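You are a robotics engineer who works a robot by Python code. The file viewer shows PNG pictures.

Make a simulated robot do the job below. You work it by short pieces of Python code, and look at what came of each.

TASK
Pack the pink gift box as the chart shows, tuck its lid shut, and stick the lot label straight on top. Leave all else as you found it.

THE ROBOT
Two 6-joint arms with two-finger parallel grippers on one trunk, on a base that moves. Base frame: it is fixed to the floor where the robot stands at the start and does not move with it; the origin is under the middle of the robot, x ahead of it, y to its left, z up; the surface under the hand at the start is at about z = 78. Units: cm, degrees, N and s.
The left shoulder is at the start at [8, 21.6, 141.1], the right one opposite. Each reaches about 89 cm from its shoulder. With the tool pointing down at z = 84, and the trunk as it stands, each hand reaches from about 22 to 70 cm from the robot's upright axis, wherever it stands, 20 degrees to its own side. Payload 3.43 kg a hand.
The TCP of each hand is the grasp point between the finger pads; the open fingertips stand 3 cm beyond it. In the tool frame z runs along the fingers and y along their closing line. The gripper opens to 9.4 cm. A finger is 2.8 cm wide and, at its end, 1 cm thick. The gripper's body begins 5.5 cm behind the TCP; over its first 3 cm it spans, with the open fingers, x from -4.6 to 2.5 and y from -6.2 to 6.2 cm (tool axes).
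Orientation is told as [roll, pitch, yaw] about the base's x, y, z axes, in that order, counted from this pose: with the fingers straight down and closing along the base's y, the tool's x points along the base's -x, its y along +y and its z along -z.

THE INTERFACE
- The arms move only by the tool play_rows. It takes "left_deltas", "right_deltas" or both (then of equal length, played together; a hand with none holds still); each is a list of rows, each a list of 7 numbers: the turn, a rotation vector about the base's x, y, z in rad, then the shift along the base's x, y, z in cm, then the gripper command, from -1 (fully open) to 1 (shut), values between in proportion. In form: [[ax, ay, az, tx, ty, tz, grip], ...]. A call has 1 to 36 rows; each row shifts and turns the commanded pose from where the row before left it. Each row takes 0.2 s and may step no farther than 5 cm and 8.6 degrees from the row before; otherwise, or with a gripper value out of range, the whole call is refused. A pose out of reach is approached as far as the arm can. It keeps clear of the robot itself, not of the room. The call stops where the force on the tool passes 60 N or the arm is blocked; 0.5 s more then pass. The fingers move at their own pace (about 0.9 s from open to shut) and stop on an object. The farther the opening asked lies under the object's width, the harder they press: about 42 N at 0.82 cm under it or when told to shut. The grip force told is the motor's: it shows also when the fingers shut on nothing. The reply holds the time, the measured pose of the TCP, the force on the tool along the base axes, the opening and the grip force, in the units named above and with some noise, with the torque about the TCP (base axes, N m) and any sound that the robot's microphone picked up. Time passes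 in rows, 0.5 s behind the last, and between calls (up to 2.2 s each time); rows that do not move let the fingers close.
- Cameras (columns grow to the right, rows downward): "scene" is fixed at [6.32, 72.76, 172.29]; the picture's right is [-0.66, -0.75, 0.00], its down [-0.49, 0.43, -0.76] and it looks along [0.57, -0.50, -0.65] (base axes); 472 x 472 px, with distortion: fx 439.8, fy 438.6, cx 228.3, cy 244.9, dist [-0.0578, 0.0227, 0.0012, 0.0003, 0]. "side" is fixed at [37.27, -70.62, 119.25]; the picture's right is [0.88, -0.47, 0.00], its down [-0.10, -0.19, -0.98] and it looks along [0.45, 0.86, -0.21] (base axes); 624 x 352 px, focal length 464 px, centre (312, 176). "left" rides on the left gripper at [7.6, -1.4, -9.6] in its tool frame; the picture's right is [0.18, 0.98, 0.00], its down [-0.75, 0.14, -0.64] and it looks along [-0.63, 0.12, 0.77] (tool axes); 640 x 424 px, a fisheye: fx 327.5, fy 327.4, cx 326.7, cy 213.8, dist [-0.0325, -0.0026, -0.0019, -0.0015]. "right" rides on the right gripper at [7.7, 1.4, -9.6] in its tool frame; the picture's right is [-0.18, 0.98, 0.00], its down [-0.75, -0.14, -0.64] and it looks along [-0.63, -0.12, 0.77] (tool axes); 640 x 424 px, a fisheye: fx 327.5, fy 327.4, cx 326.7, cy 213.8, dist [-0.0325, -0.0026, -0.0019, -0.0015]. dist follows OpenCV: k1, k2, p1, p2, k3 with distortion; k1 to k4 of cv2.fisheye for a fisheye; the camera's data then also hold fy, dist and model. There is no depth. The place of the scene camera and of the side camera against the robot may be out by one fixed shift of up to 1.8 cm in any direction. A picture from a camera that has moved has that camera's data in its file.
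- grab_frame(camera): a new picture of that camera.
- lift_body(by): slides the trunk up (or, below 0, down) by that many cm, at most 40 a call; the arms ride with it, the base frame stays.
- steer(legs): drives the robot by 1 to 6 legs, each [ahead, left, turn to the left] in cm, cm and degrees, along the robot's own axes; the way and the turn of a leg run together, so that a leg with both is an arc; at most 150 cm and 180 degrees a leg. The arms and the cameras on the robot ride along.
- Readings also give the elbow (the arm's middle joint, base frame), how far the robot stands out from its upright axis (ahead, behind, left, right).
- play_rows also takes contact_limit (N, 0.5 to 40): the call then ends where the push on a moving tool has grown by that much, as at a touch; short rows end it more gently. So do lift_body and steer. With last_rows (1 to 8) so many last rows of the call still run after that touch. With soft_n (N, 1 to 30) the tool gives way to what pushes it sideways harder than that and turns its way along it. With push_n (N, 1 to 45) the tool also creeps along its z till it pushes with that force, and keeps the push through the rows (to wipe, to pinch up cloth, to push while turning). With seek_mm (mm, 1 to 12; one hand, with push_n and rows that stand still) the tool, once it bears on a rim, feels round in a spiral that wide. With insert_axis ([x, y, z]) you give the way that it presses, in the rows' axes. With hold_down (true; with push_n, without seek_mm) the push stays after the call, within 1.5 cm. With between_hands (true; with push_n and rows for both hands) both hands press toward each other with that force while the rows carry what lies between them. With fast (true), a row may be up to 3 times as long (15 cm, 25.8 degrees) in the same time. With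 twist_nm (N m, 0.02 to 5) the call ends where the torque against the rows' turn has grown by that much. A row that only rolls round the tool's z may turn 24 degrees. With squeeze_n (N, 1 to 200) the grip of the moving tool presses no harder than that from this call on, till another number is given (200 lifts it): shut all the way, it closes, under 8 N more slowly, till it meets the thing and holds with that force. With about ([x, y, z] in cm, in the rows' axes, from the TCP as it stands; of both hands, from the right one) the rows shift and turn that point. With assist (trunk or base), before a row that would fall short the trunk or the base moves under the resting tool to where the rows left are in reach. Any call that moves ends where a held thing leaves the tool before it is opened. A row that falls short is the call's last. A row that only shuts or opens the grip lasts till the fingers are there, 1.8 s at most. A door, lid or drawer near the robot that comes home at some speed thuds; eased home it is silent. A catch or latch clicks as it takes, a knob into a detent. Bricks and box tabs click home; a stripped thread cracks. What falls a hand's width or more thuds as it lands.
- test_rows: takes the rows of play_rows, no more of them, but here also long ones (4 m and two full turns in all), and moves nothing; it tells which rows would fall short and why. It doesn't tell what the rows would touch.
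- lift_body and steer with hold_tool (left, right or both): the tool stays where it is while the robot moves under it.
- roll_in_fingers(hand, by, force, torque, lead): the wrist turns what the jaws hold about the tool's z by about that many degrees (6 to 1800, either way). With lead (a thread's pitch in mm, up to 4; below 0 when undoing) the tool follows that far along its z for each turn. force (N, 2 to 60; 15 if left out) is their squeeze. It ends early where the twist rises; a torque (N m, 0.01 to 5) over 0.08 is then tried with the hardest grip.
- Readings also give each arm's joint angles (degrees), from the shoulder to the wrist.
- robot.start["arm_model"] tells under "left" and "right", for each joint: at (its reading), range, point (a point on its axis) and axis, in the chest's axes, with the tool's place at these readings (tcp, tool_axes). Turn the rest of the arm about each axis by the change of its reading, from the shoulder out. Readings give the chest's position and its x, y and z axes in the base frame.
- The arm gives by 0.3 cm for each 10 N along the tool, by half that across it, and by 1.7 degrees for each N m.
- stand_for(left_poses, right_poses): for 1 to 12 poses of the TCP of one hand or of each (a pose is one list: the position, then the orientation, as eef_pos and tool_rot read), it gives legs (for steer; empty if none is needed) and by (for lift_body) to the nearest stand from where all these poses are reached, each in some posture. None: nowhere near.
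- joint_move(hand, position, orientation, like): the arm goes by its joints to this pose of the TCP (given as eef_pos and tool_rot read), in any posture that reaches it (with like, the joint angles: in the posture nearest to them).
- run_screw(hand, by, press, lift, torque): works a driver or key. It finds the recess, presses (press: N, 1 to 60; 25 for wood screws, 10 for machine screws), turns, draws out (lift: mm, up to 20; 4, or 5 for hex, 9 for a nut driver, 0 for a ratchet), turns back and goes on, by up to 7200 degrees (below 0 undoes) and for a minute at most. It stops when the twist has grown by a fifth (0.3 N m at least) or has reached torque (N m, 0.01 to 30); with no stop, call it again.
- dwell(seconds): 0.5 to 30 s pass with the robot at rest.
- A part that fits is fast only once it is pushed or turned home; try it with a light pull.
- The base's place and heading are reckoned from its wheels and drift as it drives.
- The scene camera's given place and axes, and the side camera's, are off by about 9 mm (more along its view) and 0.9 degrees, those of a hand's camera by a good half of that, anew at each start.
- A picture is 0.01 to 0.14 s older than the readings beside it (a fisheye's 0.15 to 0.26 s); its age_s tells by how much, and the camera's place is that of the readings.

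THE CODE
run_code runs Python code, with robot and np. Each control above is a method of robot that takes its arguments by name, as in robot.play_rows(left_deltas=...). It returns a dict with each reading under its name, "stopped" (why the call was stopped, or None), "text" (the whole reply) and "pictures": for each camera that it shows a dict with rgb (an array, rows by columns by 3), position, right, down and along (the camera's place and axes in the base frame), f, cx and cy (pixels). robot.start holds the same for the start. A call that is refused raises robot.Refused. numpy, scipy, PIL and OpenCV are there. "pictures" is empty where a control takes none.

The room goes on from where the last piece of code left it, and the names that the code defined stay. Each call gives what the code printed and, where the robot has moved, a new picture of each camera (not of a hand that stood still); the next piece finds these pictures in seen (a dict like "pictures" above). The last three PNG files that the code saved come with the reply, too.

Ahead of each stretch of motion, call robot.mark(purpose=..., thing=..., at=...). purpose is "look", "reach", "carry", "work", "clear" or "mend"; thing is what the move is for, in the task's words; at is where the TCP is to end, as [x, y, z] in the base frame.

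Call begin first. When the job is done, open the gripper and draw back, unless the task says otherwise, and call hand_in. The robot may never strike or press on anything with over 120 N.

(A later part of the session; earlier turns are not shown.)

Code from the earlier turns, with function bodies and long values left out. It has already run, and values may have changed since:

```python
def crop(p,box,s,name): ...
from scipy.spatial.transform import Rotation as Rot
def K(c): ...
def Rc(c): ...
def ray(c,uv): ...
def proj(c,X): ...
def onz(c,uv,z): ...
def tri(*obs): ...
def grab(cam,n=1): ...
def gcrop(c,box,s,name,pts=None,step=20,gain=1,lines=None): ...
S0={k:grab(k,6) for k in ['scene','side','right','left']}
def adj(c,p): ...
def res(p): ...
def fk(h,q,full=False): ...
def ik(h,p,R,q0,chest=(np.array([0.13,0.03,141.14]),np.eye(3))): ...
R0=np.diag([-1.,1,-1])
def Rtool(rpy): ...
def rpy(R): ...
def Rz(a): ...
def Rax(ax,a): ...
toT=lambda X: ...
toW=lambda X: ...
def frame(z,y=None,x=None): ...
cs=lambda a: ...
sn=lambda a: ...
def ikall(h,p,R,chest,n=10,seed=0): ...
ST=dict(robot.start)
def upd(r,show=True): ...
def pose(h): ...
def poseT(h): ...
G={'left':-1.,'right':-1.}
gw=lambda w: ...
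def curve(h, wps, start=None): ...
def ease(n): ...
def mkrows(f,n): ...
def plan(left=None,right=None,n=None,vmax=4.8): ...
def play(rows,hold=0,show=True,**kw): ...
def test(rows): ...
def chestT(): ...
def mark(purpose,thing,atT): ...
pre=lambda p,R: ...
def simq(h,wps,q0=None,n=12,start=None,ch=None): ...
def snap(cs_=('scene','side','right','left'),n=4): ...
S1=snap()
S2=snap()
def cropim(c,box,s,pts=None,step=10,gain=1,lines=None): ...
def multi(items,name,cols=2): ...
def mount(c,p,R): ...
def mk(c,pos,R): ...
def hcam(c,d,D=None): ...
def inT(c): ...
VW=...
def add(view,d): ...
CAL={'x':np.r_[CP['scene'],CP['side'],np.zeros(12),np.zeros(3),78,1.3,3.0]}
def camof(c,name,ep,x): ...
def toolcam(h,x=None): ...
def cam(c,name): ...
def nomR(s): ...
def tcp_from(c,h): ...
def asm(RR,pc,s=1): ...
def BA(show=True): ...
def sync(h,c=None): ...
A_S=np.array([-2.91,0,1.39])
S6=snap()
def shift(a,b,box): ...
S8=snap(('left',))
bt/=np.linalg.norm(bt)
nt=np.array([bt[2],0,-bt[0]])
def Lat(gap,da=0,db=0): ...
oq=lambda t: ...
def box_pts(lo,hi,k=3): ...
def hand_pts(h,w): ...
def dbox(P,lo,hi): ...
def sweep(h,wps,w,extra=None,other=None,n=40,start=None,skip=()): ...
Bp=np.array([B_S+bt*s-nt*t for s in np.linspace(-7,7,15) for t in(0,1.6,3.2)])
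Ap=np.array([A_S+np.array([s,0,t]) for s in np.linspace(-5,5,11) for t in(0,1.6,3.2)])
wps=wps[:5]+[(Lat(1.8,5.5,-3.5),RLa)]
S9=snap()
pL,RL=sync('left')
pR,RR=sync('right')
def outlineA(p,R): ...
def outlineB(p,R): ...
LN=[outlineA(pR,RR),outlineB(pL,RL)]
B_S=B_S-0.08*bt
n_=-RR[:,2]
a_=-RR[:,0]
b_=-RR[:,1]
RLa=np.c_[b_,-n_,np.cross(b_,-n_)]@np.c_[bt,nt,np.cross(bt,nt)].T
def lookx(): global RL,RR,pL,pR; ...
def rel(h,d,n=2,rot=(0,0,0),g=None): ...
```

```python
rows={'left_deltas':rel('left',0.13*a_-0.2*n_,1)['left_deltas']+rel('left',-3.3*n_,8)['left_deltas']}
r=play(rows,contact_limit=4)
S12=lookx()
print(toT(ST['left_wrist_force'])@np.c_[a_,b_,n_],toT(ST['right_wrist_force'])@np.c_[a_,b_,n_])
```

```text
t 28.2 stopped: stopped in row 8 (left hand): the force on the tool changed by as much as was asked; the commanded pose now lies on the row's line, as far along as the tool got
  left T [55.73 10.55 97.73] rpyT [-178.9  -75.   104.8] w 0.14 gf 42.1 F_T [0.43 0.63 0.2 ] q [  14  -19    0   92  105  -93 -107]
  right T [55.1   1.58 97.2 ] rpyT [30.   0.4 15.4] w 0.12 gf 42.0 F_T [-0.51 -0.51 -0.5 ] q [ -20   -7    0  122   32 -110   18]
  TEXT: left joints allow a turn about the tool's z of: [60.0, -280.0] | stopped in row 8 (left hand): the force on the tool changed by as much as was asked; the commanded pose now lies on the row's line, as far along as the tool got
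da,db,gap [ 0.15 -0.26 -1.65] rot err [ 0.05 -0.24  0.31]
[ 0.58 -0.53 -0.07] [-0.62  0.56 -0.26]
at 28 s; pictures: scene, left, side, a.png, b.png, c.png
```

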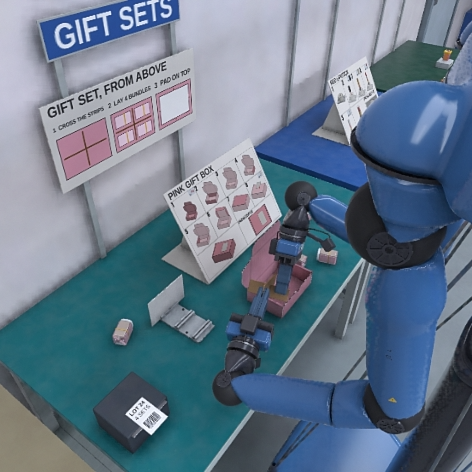

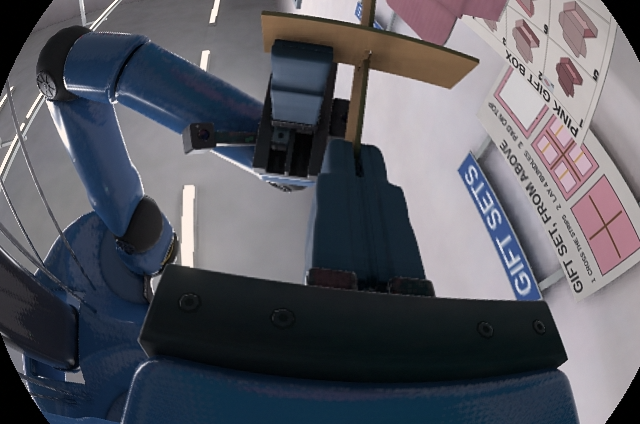

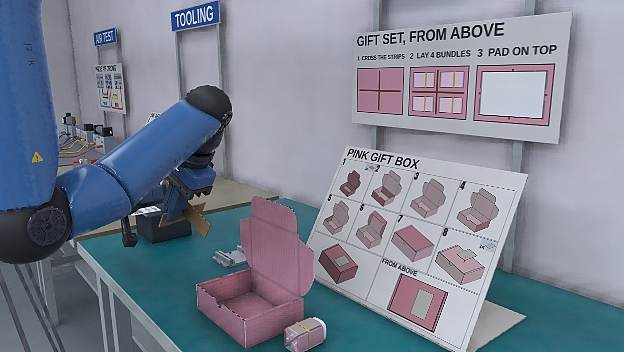

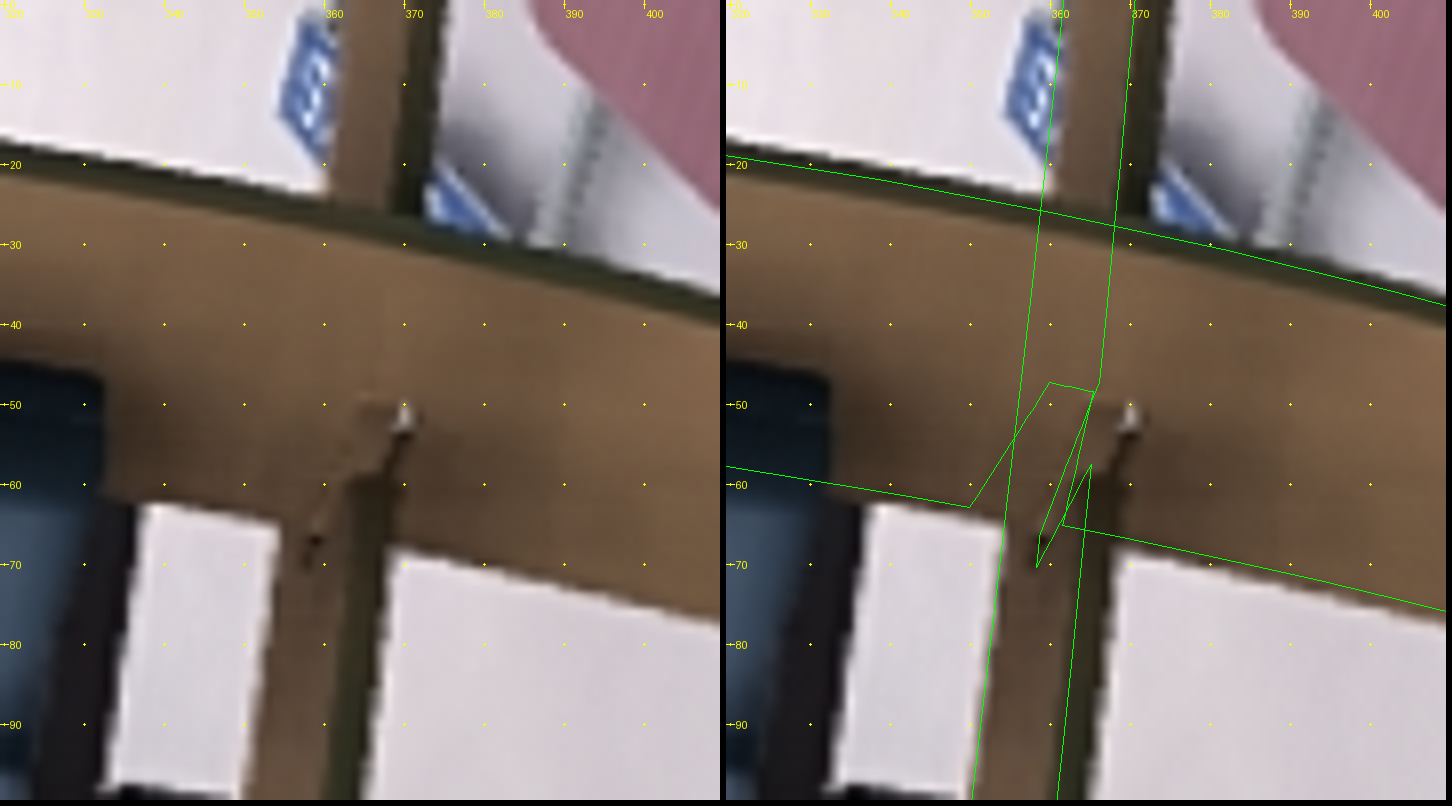

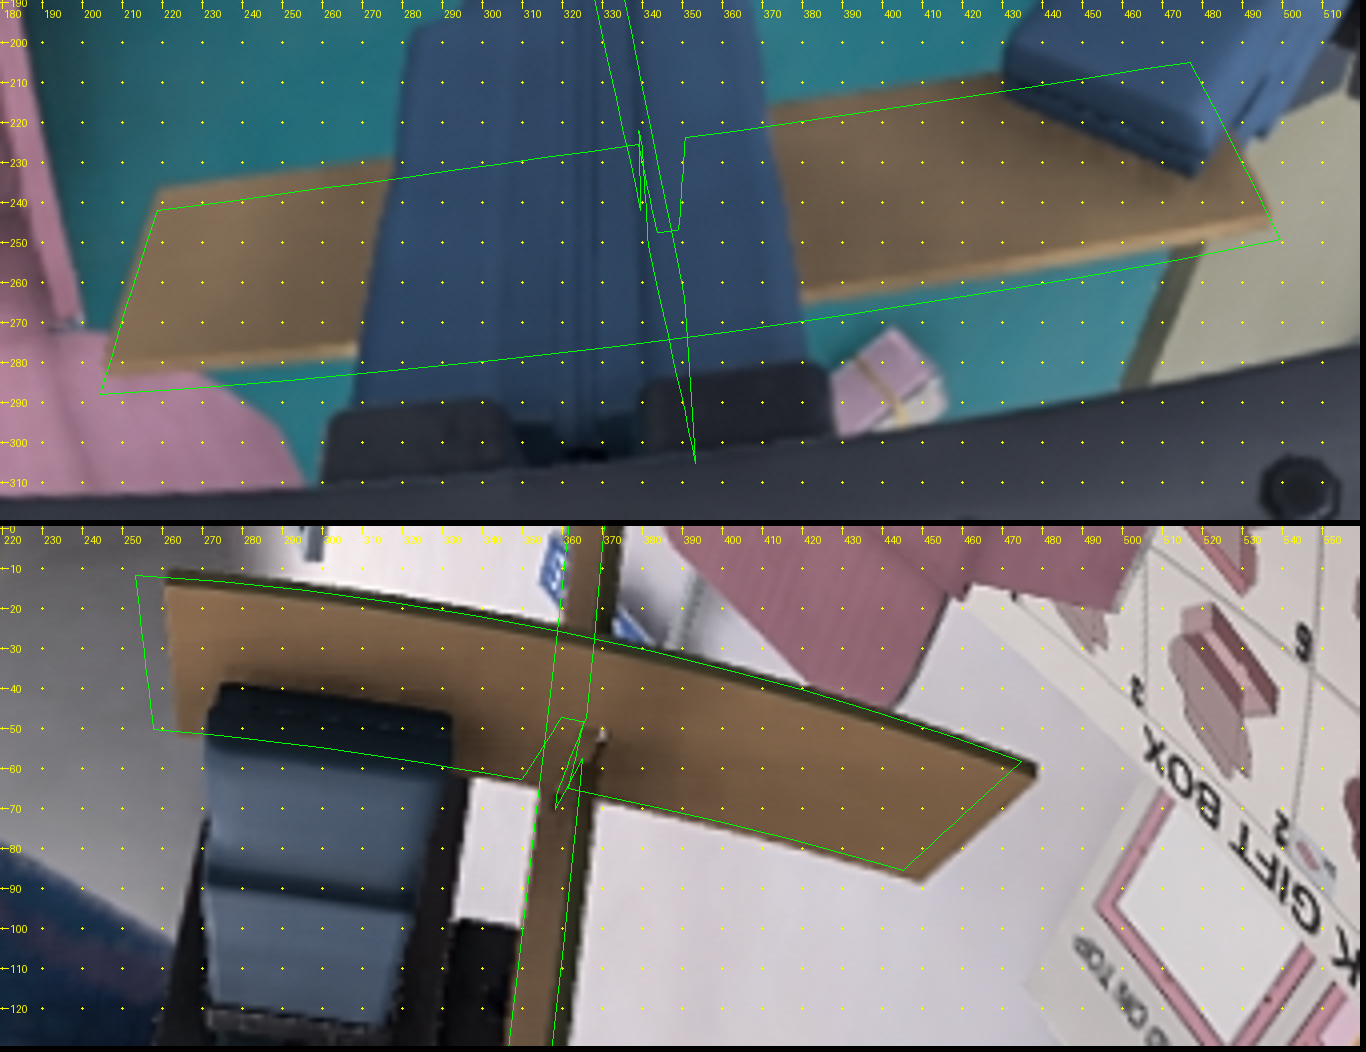

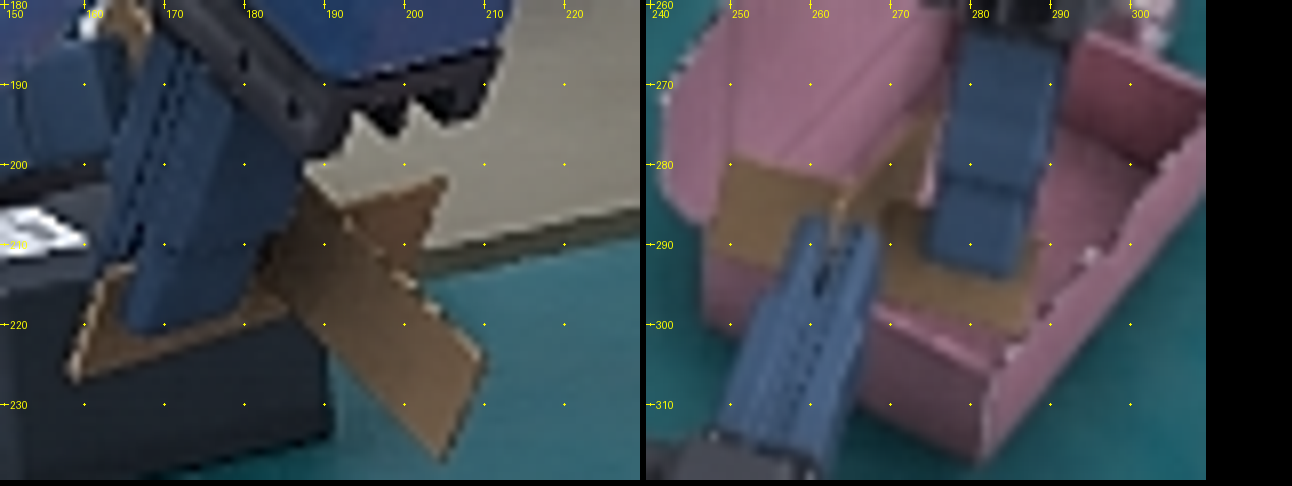

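```python
rows={'left_deltas':rel('left',0.24*b_,1)['left_deltas']+rel('left',0*b_,1)['left_deltas']+rel('left',-1.7*n_,7)['left_deltas']}
r=play(rows,contact_limit=4)
S13=lookx()
print(toT(ST['left_wrist_force'])@np.c_[a_,b_,n_],toT(ST['right_wrist_force'])@np.c_[a_,b_,n_])
```

```text
t 30.3 stopped: stopped in row 8 (left hand): the force on the tool changed by as much as was asked; the commanded pose now lies on the row's line, as far along as the tool got
  left T [55.7  10.83 96.85] rpyT [-178.7  -75.1  104.5] w 0.14 gf 42.2 F_T [ 1.36  1.15 -0.1 ] q [  15  -19    0   89  104  -94 -109]
  right T [55.16  1.58 97.16] rpyT [29.9  0.7 15.4] w 0.12 gf 42.2 F_T [-1.94 -1.04 -0.5 ] q [ -21   -7    0  122   32 -110   18]
  TEXT: left joints allow a turn about the tool's z of: [60.0, -280.0] | stopped in row 8 (left hand): the force on the tool changed by as much as was asked; the commanded pose now lies on the row's line, as far along as the tool got
da,db,gap [-0.13  0.   -2.52] rot err [ 0.17 -0.1   0.36]
[ 1.61 -0.61 -0.45] [-2.14  0.68 -0.2 ]
at 30 s; pictures: scene, left, side, a.png, b.png, c.png
```

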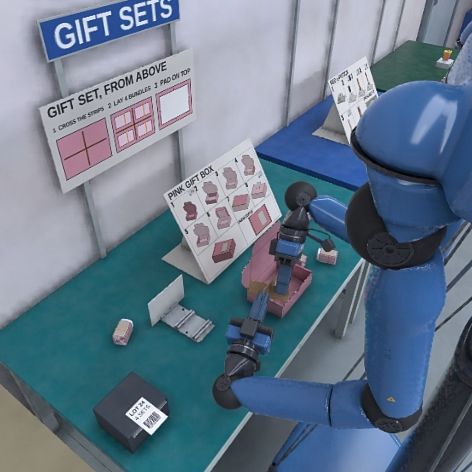

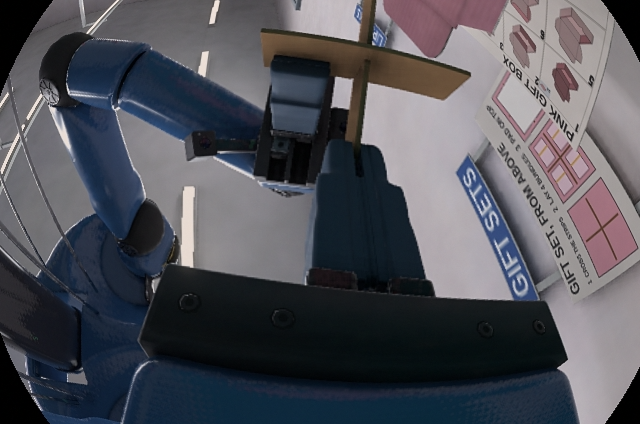

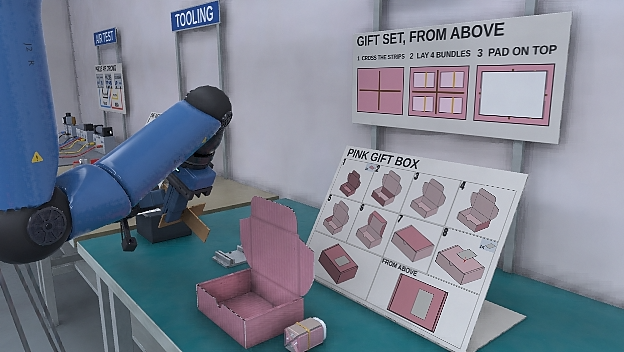

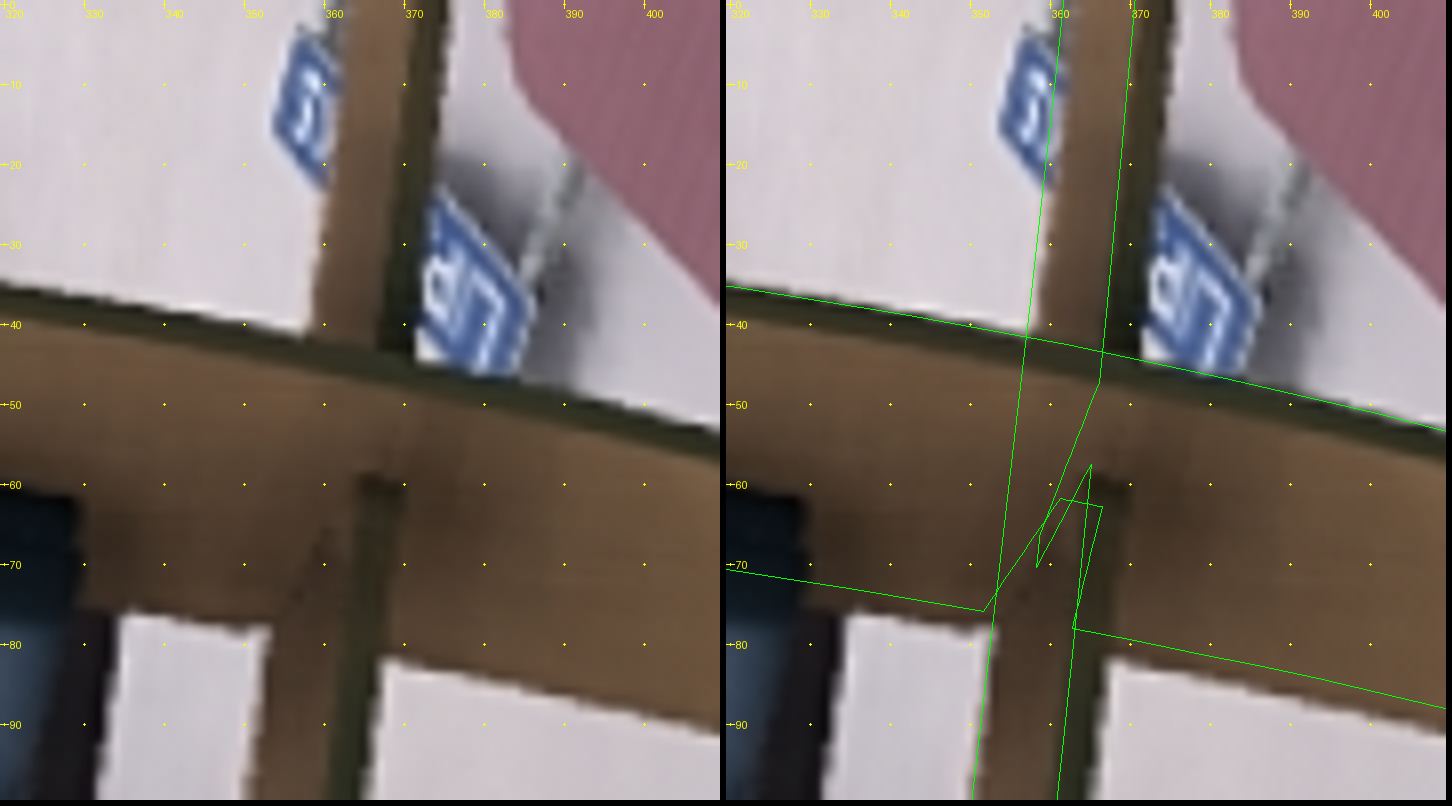

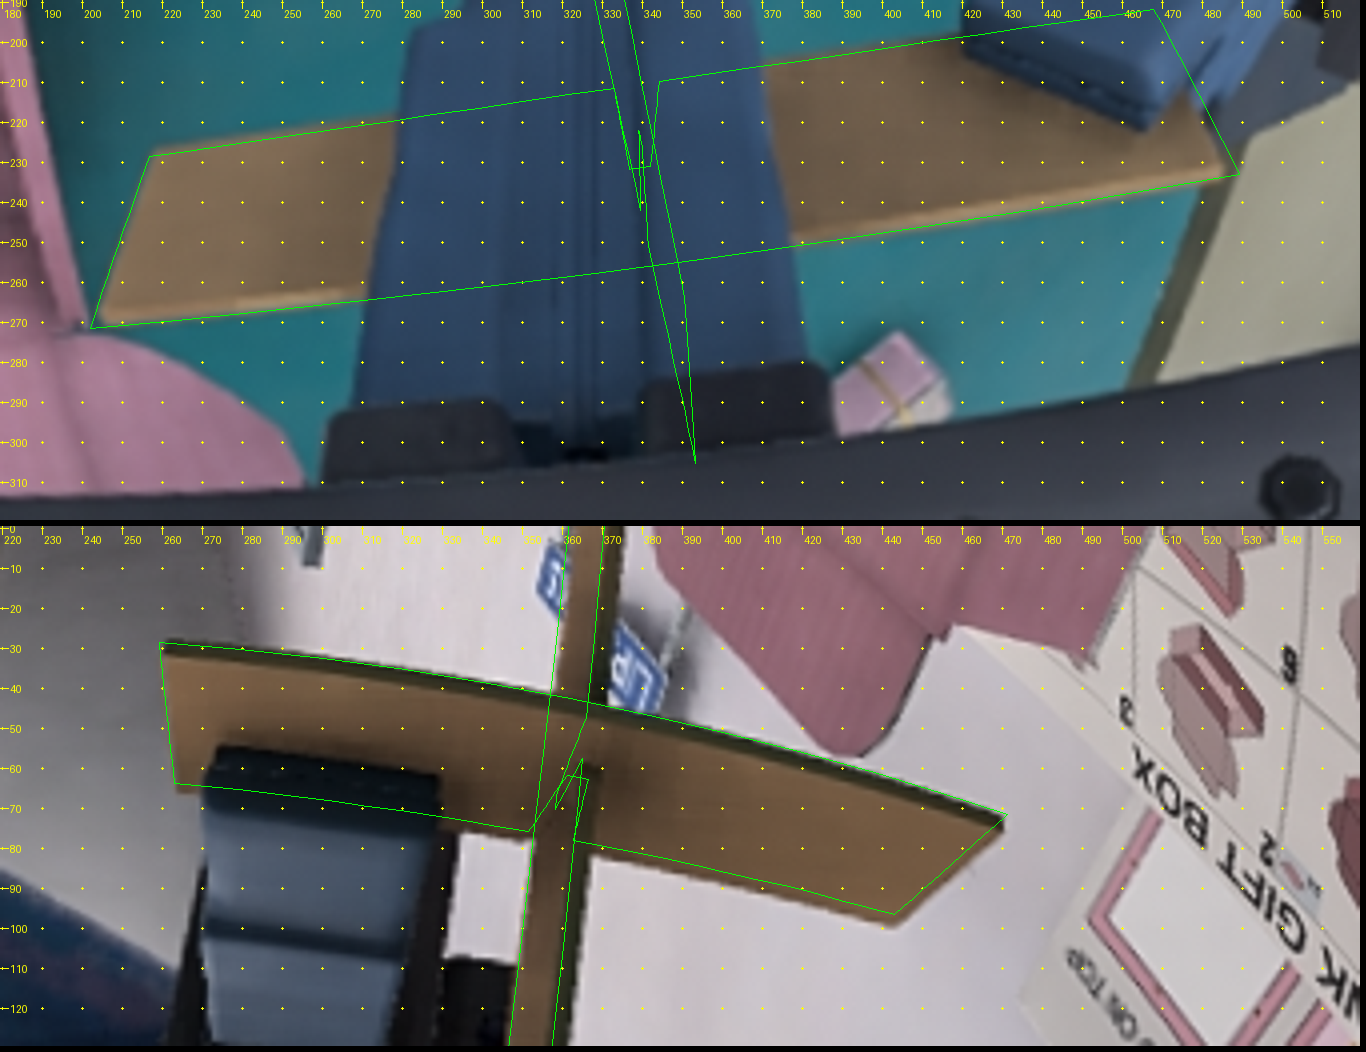

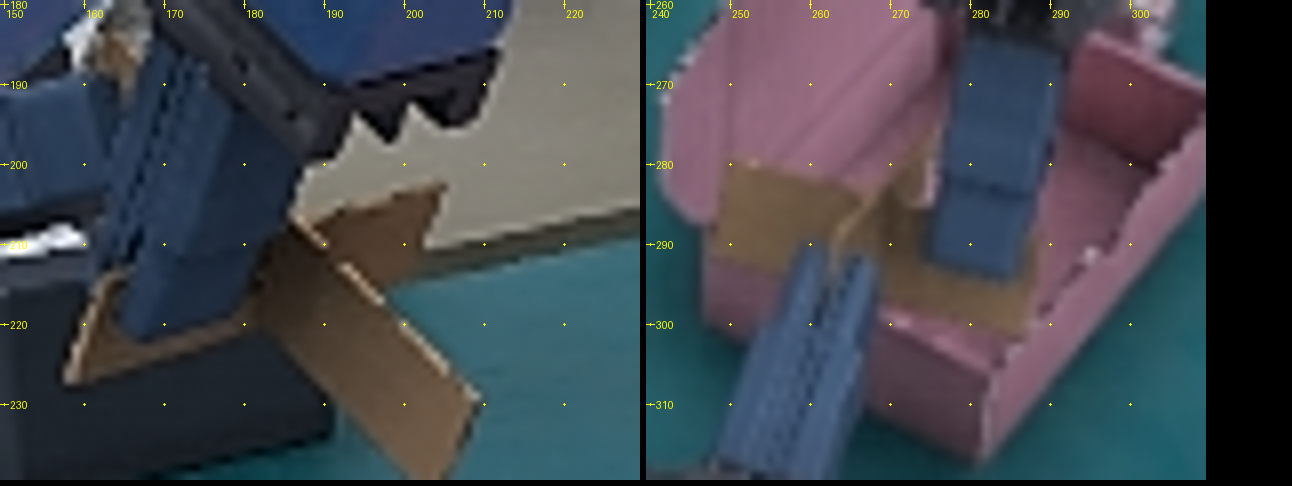

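```python
rows={'left_deltas':rel('left',0.12*a_+0.03*b_-0.1*n_,1)['left_deltas']+rel('left',-0.9*n_,5)['left_deltas']}
r=play(rows,hold=2,contact_limit=8)
S14=lookx()
print(toT(ST['left_wrist_force'])@np.c_[a_,b_,n_],toT(ST['right_wrist_force'])@np.c_[a_,b_,n_])
```

```text
t 32.0 stopped: None
  left T [55.76 11.13 95.92] rpyT [-178.6  -74.6  104.1] w 0.14 gf 41.9 F_T [-1.76  0.87  3.1 ] q [  16  -18    0   87  104  -96 -110]
  right T [55.29  1.58 97.05] rpyT [29.8  0.5 15.3] w 0.12 gf 41.9 F_T [ 1.86 -0.89 -3.7 ] q [ -21   -7    0  122   32 -110   18]
  TEXT: left joints allow a turn about the tool's z of: [60.0, -280.0]
da,db,gap [ 0.21  0.04 -3.28] rot err [-0.25 -0.08  0.06]
[-1.49 -2.67  2.02] [ 1.59  3.01 -2.52]
at 32 s; pictures: scene, left, side, a.png, b.png, c.png
```

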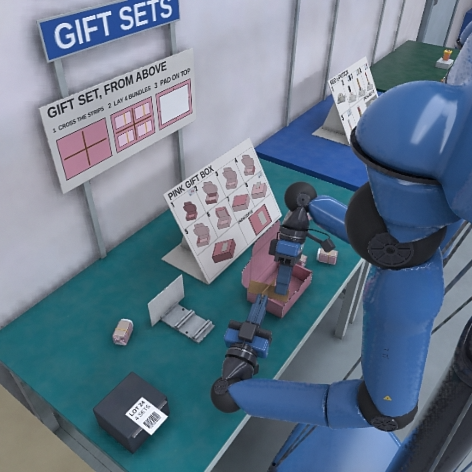

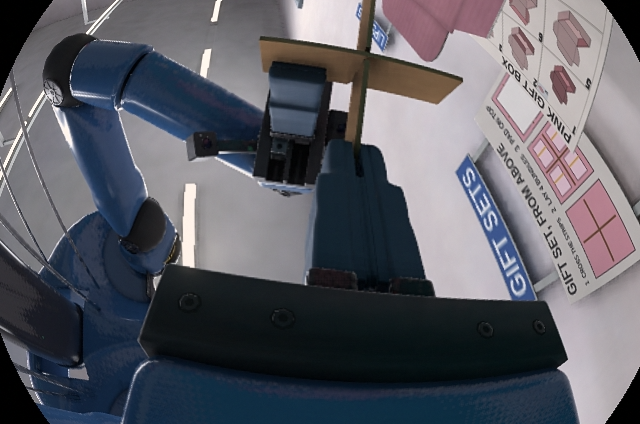

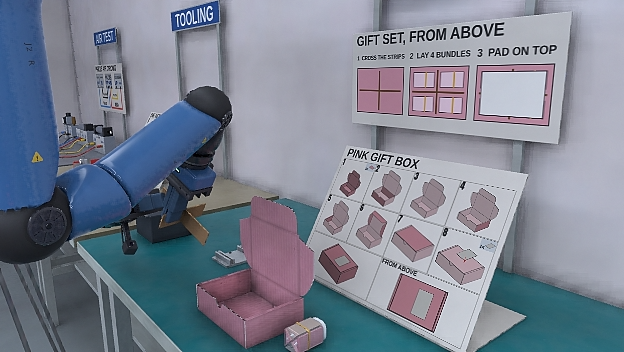

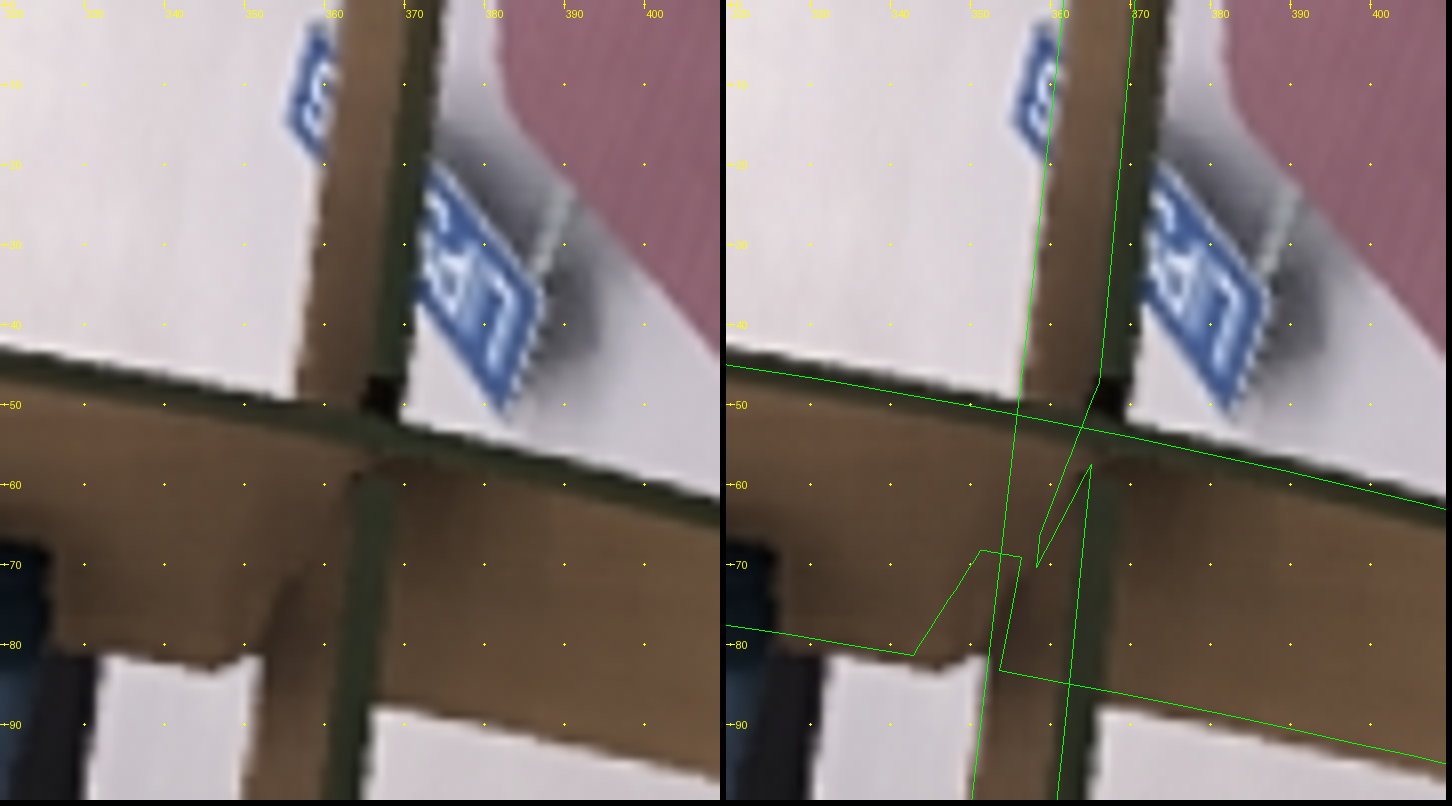

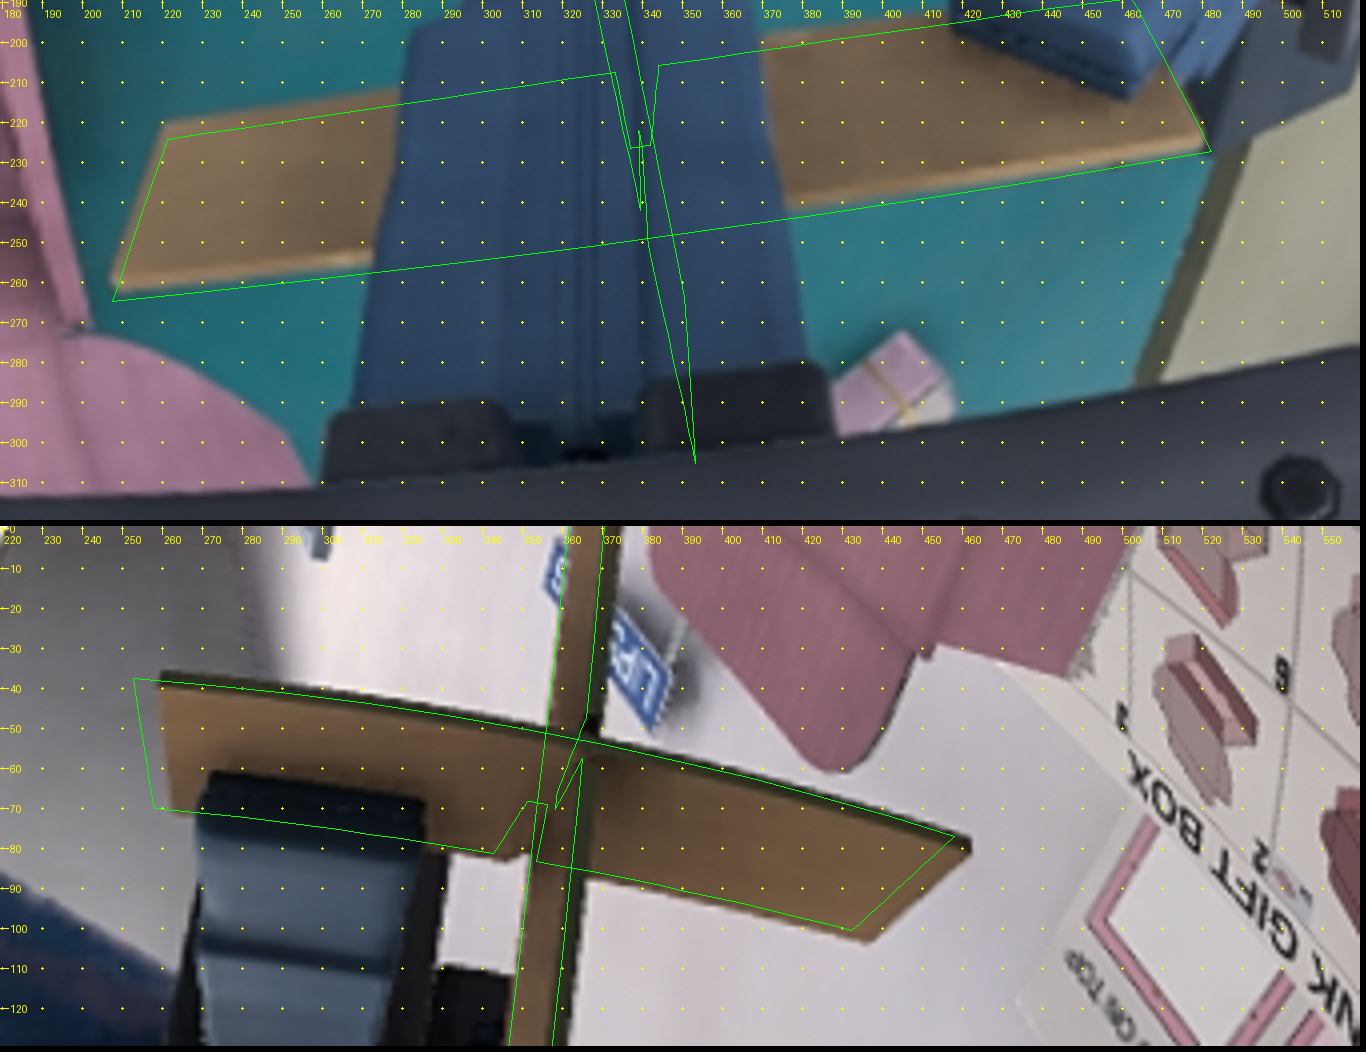

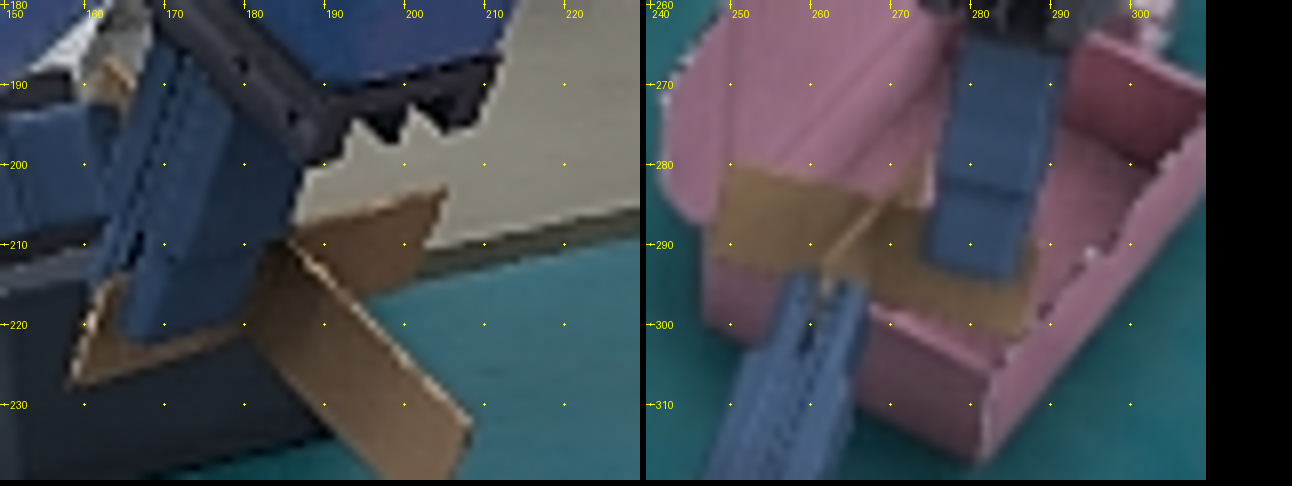

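```python
multi([(S2['left'],(210,0,300,90),7),(S6['left'],(110,160,220,290),5),(S8['left'],(60,220,180,380),4.3),(S1['left'],(75,165,150,245),8)],'a.png')
multi([(S0['right'],(110,160,190,240),8),(S0['right'],(585,200,640,265),9),(S14['scene'],(290,195,350,275),8),(S0['side'],(275,305,335,352),10)],'b.png')
```

```text
at 32 s; pictures: a.png, b.png
```

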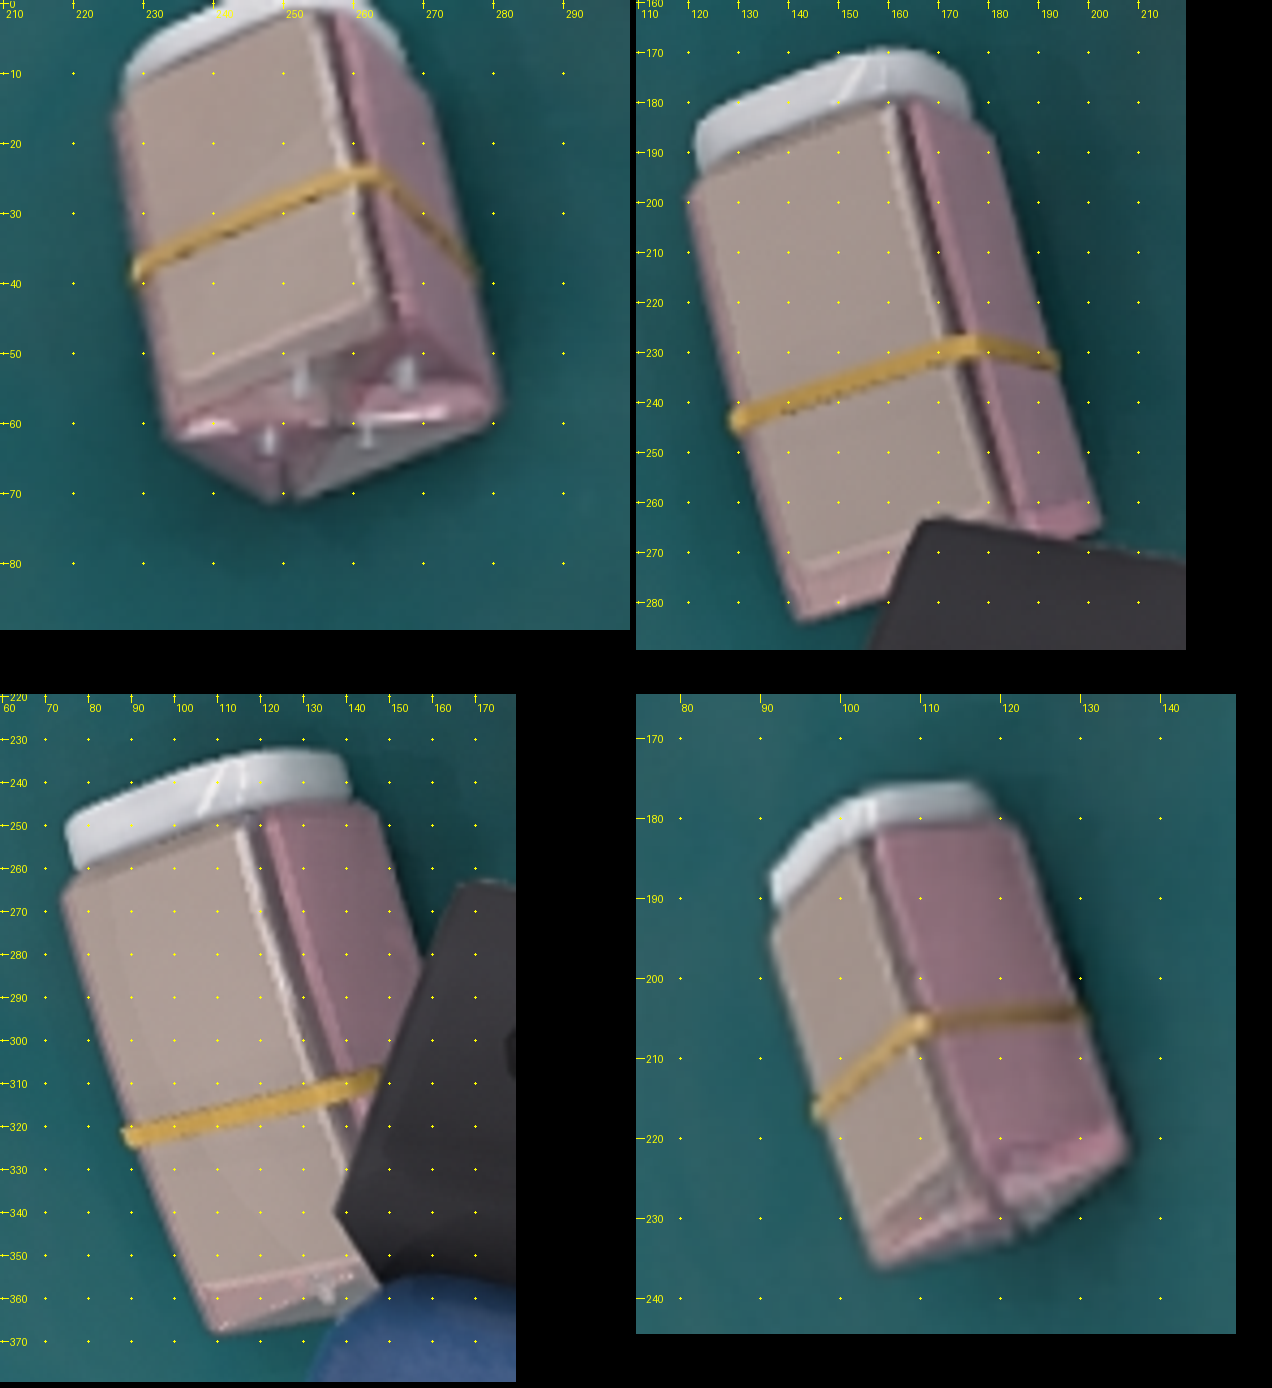

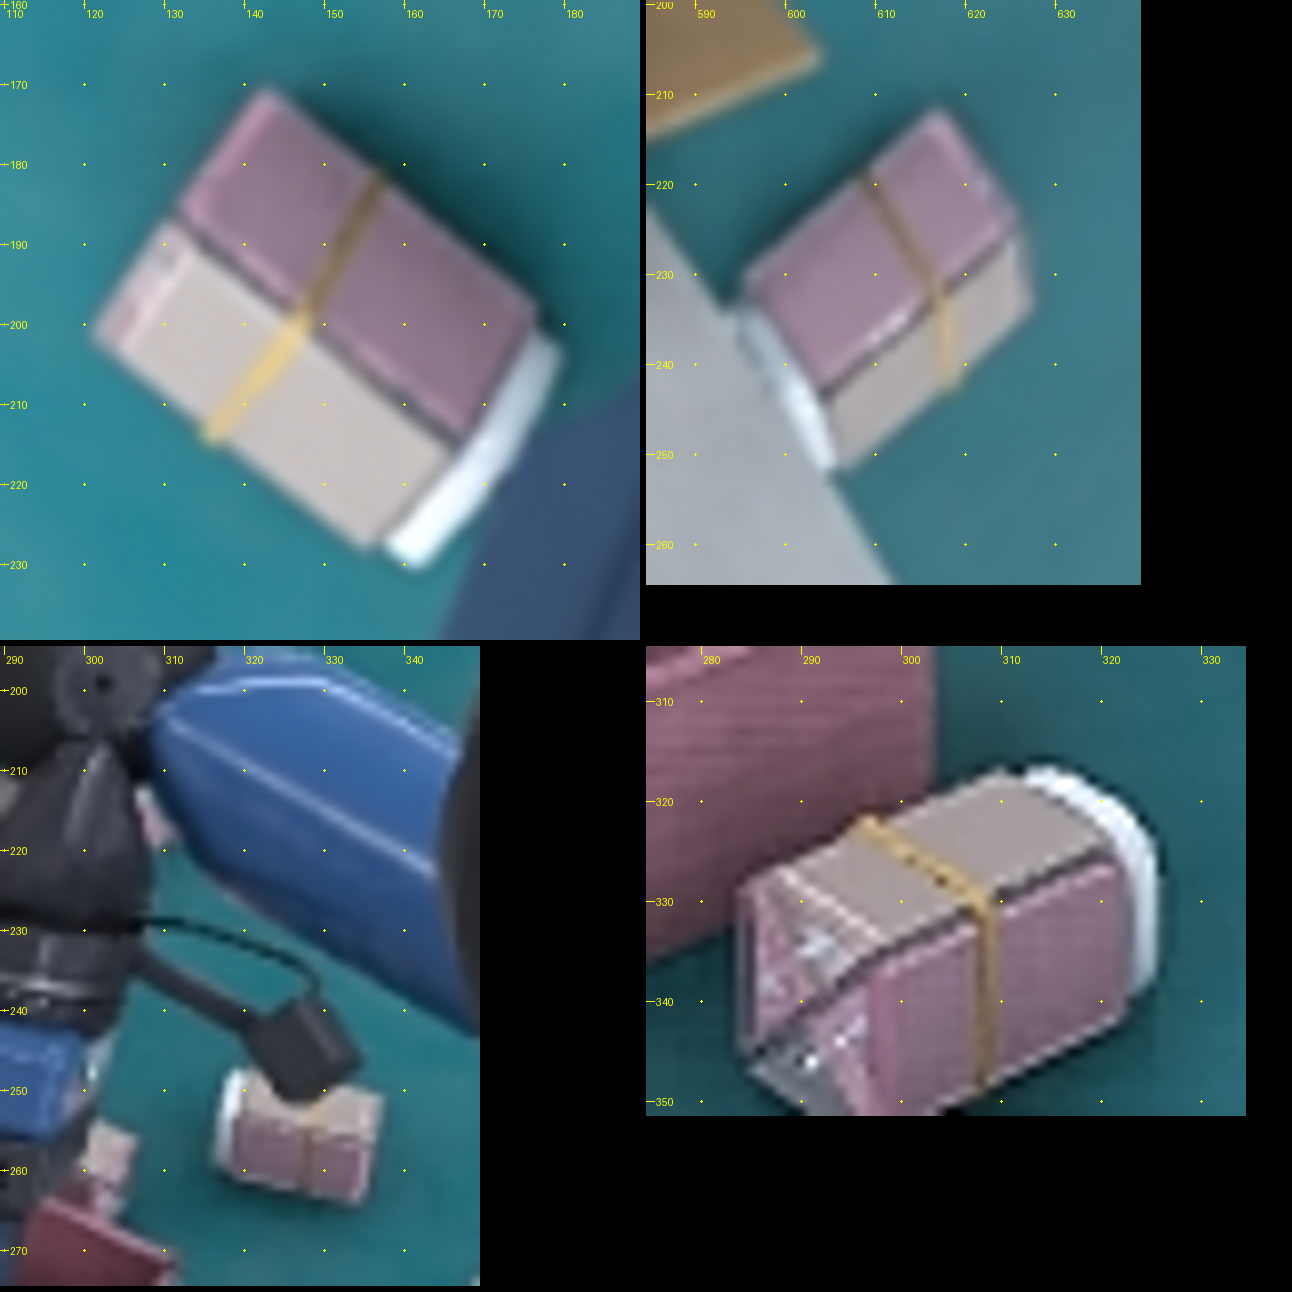

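```python
def vcam(v): return inT(camof(*VW[v],CAL['x']))
l1,l2,l6,l8=vcam('l1'),vcam('l2'),vcam('l6'),cam(S8['left'],'left')
B={'bandFar':tri((l2,(229.3,38.3)),(l6,(130,243.5)),(l1,(97.3,216.7)),(l8,(89,322.5))),
'bandNear':tri((l2,(262.5,24.3)),(l6,(176,228.5)),(l1,(110,205.8)),(l8,(145,309))),
'bandBot':tri((l2,(277.5,39.5)),(l6,(193.5,232)),(l1,(130,204.3))),
'endNearBot':tri((l2,(281,58.5)),(l6,(202.5,264.5)),(l1,(136.3,221.5))),
'endFarTop':tri((l2,(233.5,61.5)),(l6,(142.5,284)),(l1,(104.5,236.5)),(l8,(110,368.5))),
'capFar':tri((l6,(123,185)),(l1,(91.5,186.5)),(l8,(76,249))),'capNear':tri((l6,(157,169.5)),(l1,(103.5,177.3)),(l8,(115,234.5)))}
for k,v in B.items(): print(k,v)
def blines(c,yaw,L=5.9,Wd=3.5,Hh=3.6,z0=78.1):
    R=Rz(yaw); P=lambda x,y,z:np.r_[c[:2],z0]+R@[x*L/2,y*Wd/2,z*Hh]
    o=[[P(1,1,z),P(1,-1,z),P(-1,-1,z),P(-1,1,z),P(1,1,z)] for z in(0,1)]+[[P(x,y,0),P(x,y,1)] for x in(1,-1) for y in(1,-1)]
    return o+[[P(-.17,1,1),P(-.17,-1,1)]]
```

```text
bandFar (array([88.33, 27.98, 81.14]), [0.13, 0.09, 0.04, 0.1])
bandNear (array([85.36, 26.64, 81.09]), [0.09, 0.11, 0.14, 0.17])
bandBot (array([85.29, 26.84, 77.99]), [0.16, 0.11, 0.1])
endNearBot (array([84.45, 28.79, 77.94]), [0.08, 0.08, 0.06])
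endFarTop (array([87.28, 30.19, 81.04]), [0.07, 0.11, 0.07, 0.03])
capFar (array([89.46, 24.57, 81.07]), [0.03, 0.07, 0.05])
capNear (array([87.45, 23.5 , 80.55]), [0.11, 0.05, 0.07])
at 32 s; pictures: none, as the robot has not moved
```

```python
pL,RL=sync('left'); pR,RR=sync('right')
ZT=78.05; BH=3.15
def bgrip(c,capdir,mode,lean,depth,off=0,camside=1):
    cap=np.array([cs(capdir),sn(capdir),0])
    if mode=='len': y=cap; xh=np.cross(y,[0,0,-1.])
    else: xh=-cap*camside; y=np.cross([0,0,-1.],xh)
    z=-xh*sn(lean)+np.array([0,0,-cs(lean)]); R=frame(z,y=y)
    tip=np.r_[c[:2],ZT+BH-depth+1.35*abs(sn(lean))]+off*xh+xh*0
    tip=tip+xh*(-0.35*np.tan(np.radians(lean)))
    return tip-2.95*z,R
b1=np.array([87.07,26.85]); p1,R1=bgrip(b1,-65.7,'wid',12,1.3,0.3); print(p1,R1[:,0])
ch=chestT(); print(ik('left',p1,R1,[0,30,0,40,0,-70,-68],ch))
h1=p1-5.5*R1[:,2]
wl=[(pL-4.5*RL[:,2],RL,gw(4)),((62,24,97),Rax((1,0,0),35)@RL),((76,28,93),Rax((1,0,0),-22)@R1),(h1,R1,gw(5.5))]
Xp=np.r_[Ap,[A_S+np.array([0,s,t]) for s in np.linspace(-7,7,15) for t in(0,1.6,3.2)]]
wr=[(pR+[0,-.3,0],RR),((56.5,-6,93.5),Rz(5)@Rax((1,0,0),12)@R0),((58.3,-10.6,89.8),R0),((58.7,-11.1,88.4),R0)]
sweep('left',wl,4,skip=('b1',)); sweep('right',wr,.2,Xp)
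rows=plan(left=wl,right=wr); test(rows); simq('left',wl,n=8); simq('right',wr,n=5)
a=np.array(rows['left_deltas']);b=np.array(rows['right_deltas'])
print(np.c_[toT(np.cumsum(a[:,3:6],0))+pL,toT(np.cumsum(b[:,3:6],0))+pR][:8])
```

```text
[86.72 27.61 83.07] [-0.4   0.89 -0.21]
(array([  7.49,  37.94,   0.  ,  37.17,  12.08, -71.94, -76.4 ]), 1.6121156306877843e-14)
left {'lid': (11.6, 0.0), 'tuck': (15.0, 0.0), 'box': (16.2, 0.0), 'pad': (5.1, 0.98), 'disp': (2.7, 0.33), 'rack': (10.2, 1.0), 'table': (3.1, 0.08)}
right {'lid': (0.7, 1.0), 'tuck': (3.4, 0.55), 'box': (0.9, 1.0), 'pad': (21.0, 0.33), 'disp': (28.1, 0.0), 'b1': (30.1, 0.0), 'rack': (15.5, 0.0), 'table': (5.7, 1.0)}
16 rows: every row is in reach
l [55.6 11.1 95.9] [  16.  -18.    0.   87.  104.  -96. -110.] 
l [54.8 17.3 94.9] [  33.  -16.    0.   87.   94. -110. -108.] 
l [57.6 21.1 96. ] [  37.  -12.    0.   95.   84. -111. -104.] 
l [61.4 23.7 97. ] [  35.   -7.    0.  100.   74. -110. -101.] 
l [65.1 25.4 96.6] [  32.   -1.    0.  101.   63. -108.  -93.] 
l [69.3 26.8 95.4] [  27.    5.    0.   97.   51. -107.  -84.] 
l [74.1 27.8 93.7] [  21.   14.    0.   89.   39. -105.  -78.] 
l [79.6 28.3 91.6] [ 15.  22.   0.  77.  25. -99. -76.] 
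l [86.3 28.7 88.4] [  9.  33.   0.  56.  12. -86. -75.] 
r [55.   1.5 97. ] [ -21.   -7.    0.  122.   32. -110.   18.] 
r [55.2 -0.1 96.6] [ -21.   -8.    0.  124.   27. -111.   19.] 
r [55.8 -3.  95.2] [ -19.   -9.    0.  124.   20. -111.   18.] 
r [56.5 -6.1 93.4] [ -18.  -10.    0.  123.   12. -109.   17.] 
r [57.5 -9.1 91.5] [ -16.  -10.    0.  120.    5. -108.   16.] 
r [ 58.7 -11.1  88.4] [ -15.   -9.    0.  114.   -0. -104.   15.] 
[[55.14 12.33 95.49 55.01  1.47 96.99]
 [54.48 14.62 94.81 55.01  1.27 96.99]
 [54.65 16.93 94.84 55.03  0.82 96.93]
 [56.01 19.48 95.44 55.14 -0.01 96.66]
 [58.14 21.56 96.24 55.33 -1.04 96.22]
 [60.55 23.19 96.86 55.57 -2.2  95.65]
 [62.8  24.41 96.97 55.84 -3.42 95.  ]
 [65.11 25.43 96.62 56.14 -4.63 94.32]]
at 32 s; pictures: scene, side
```

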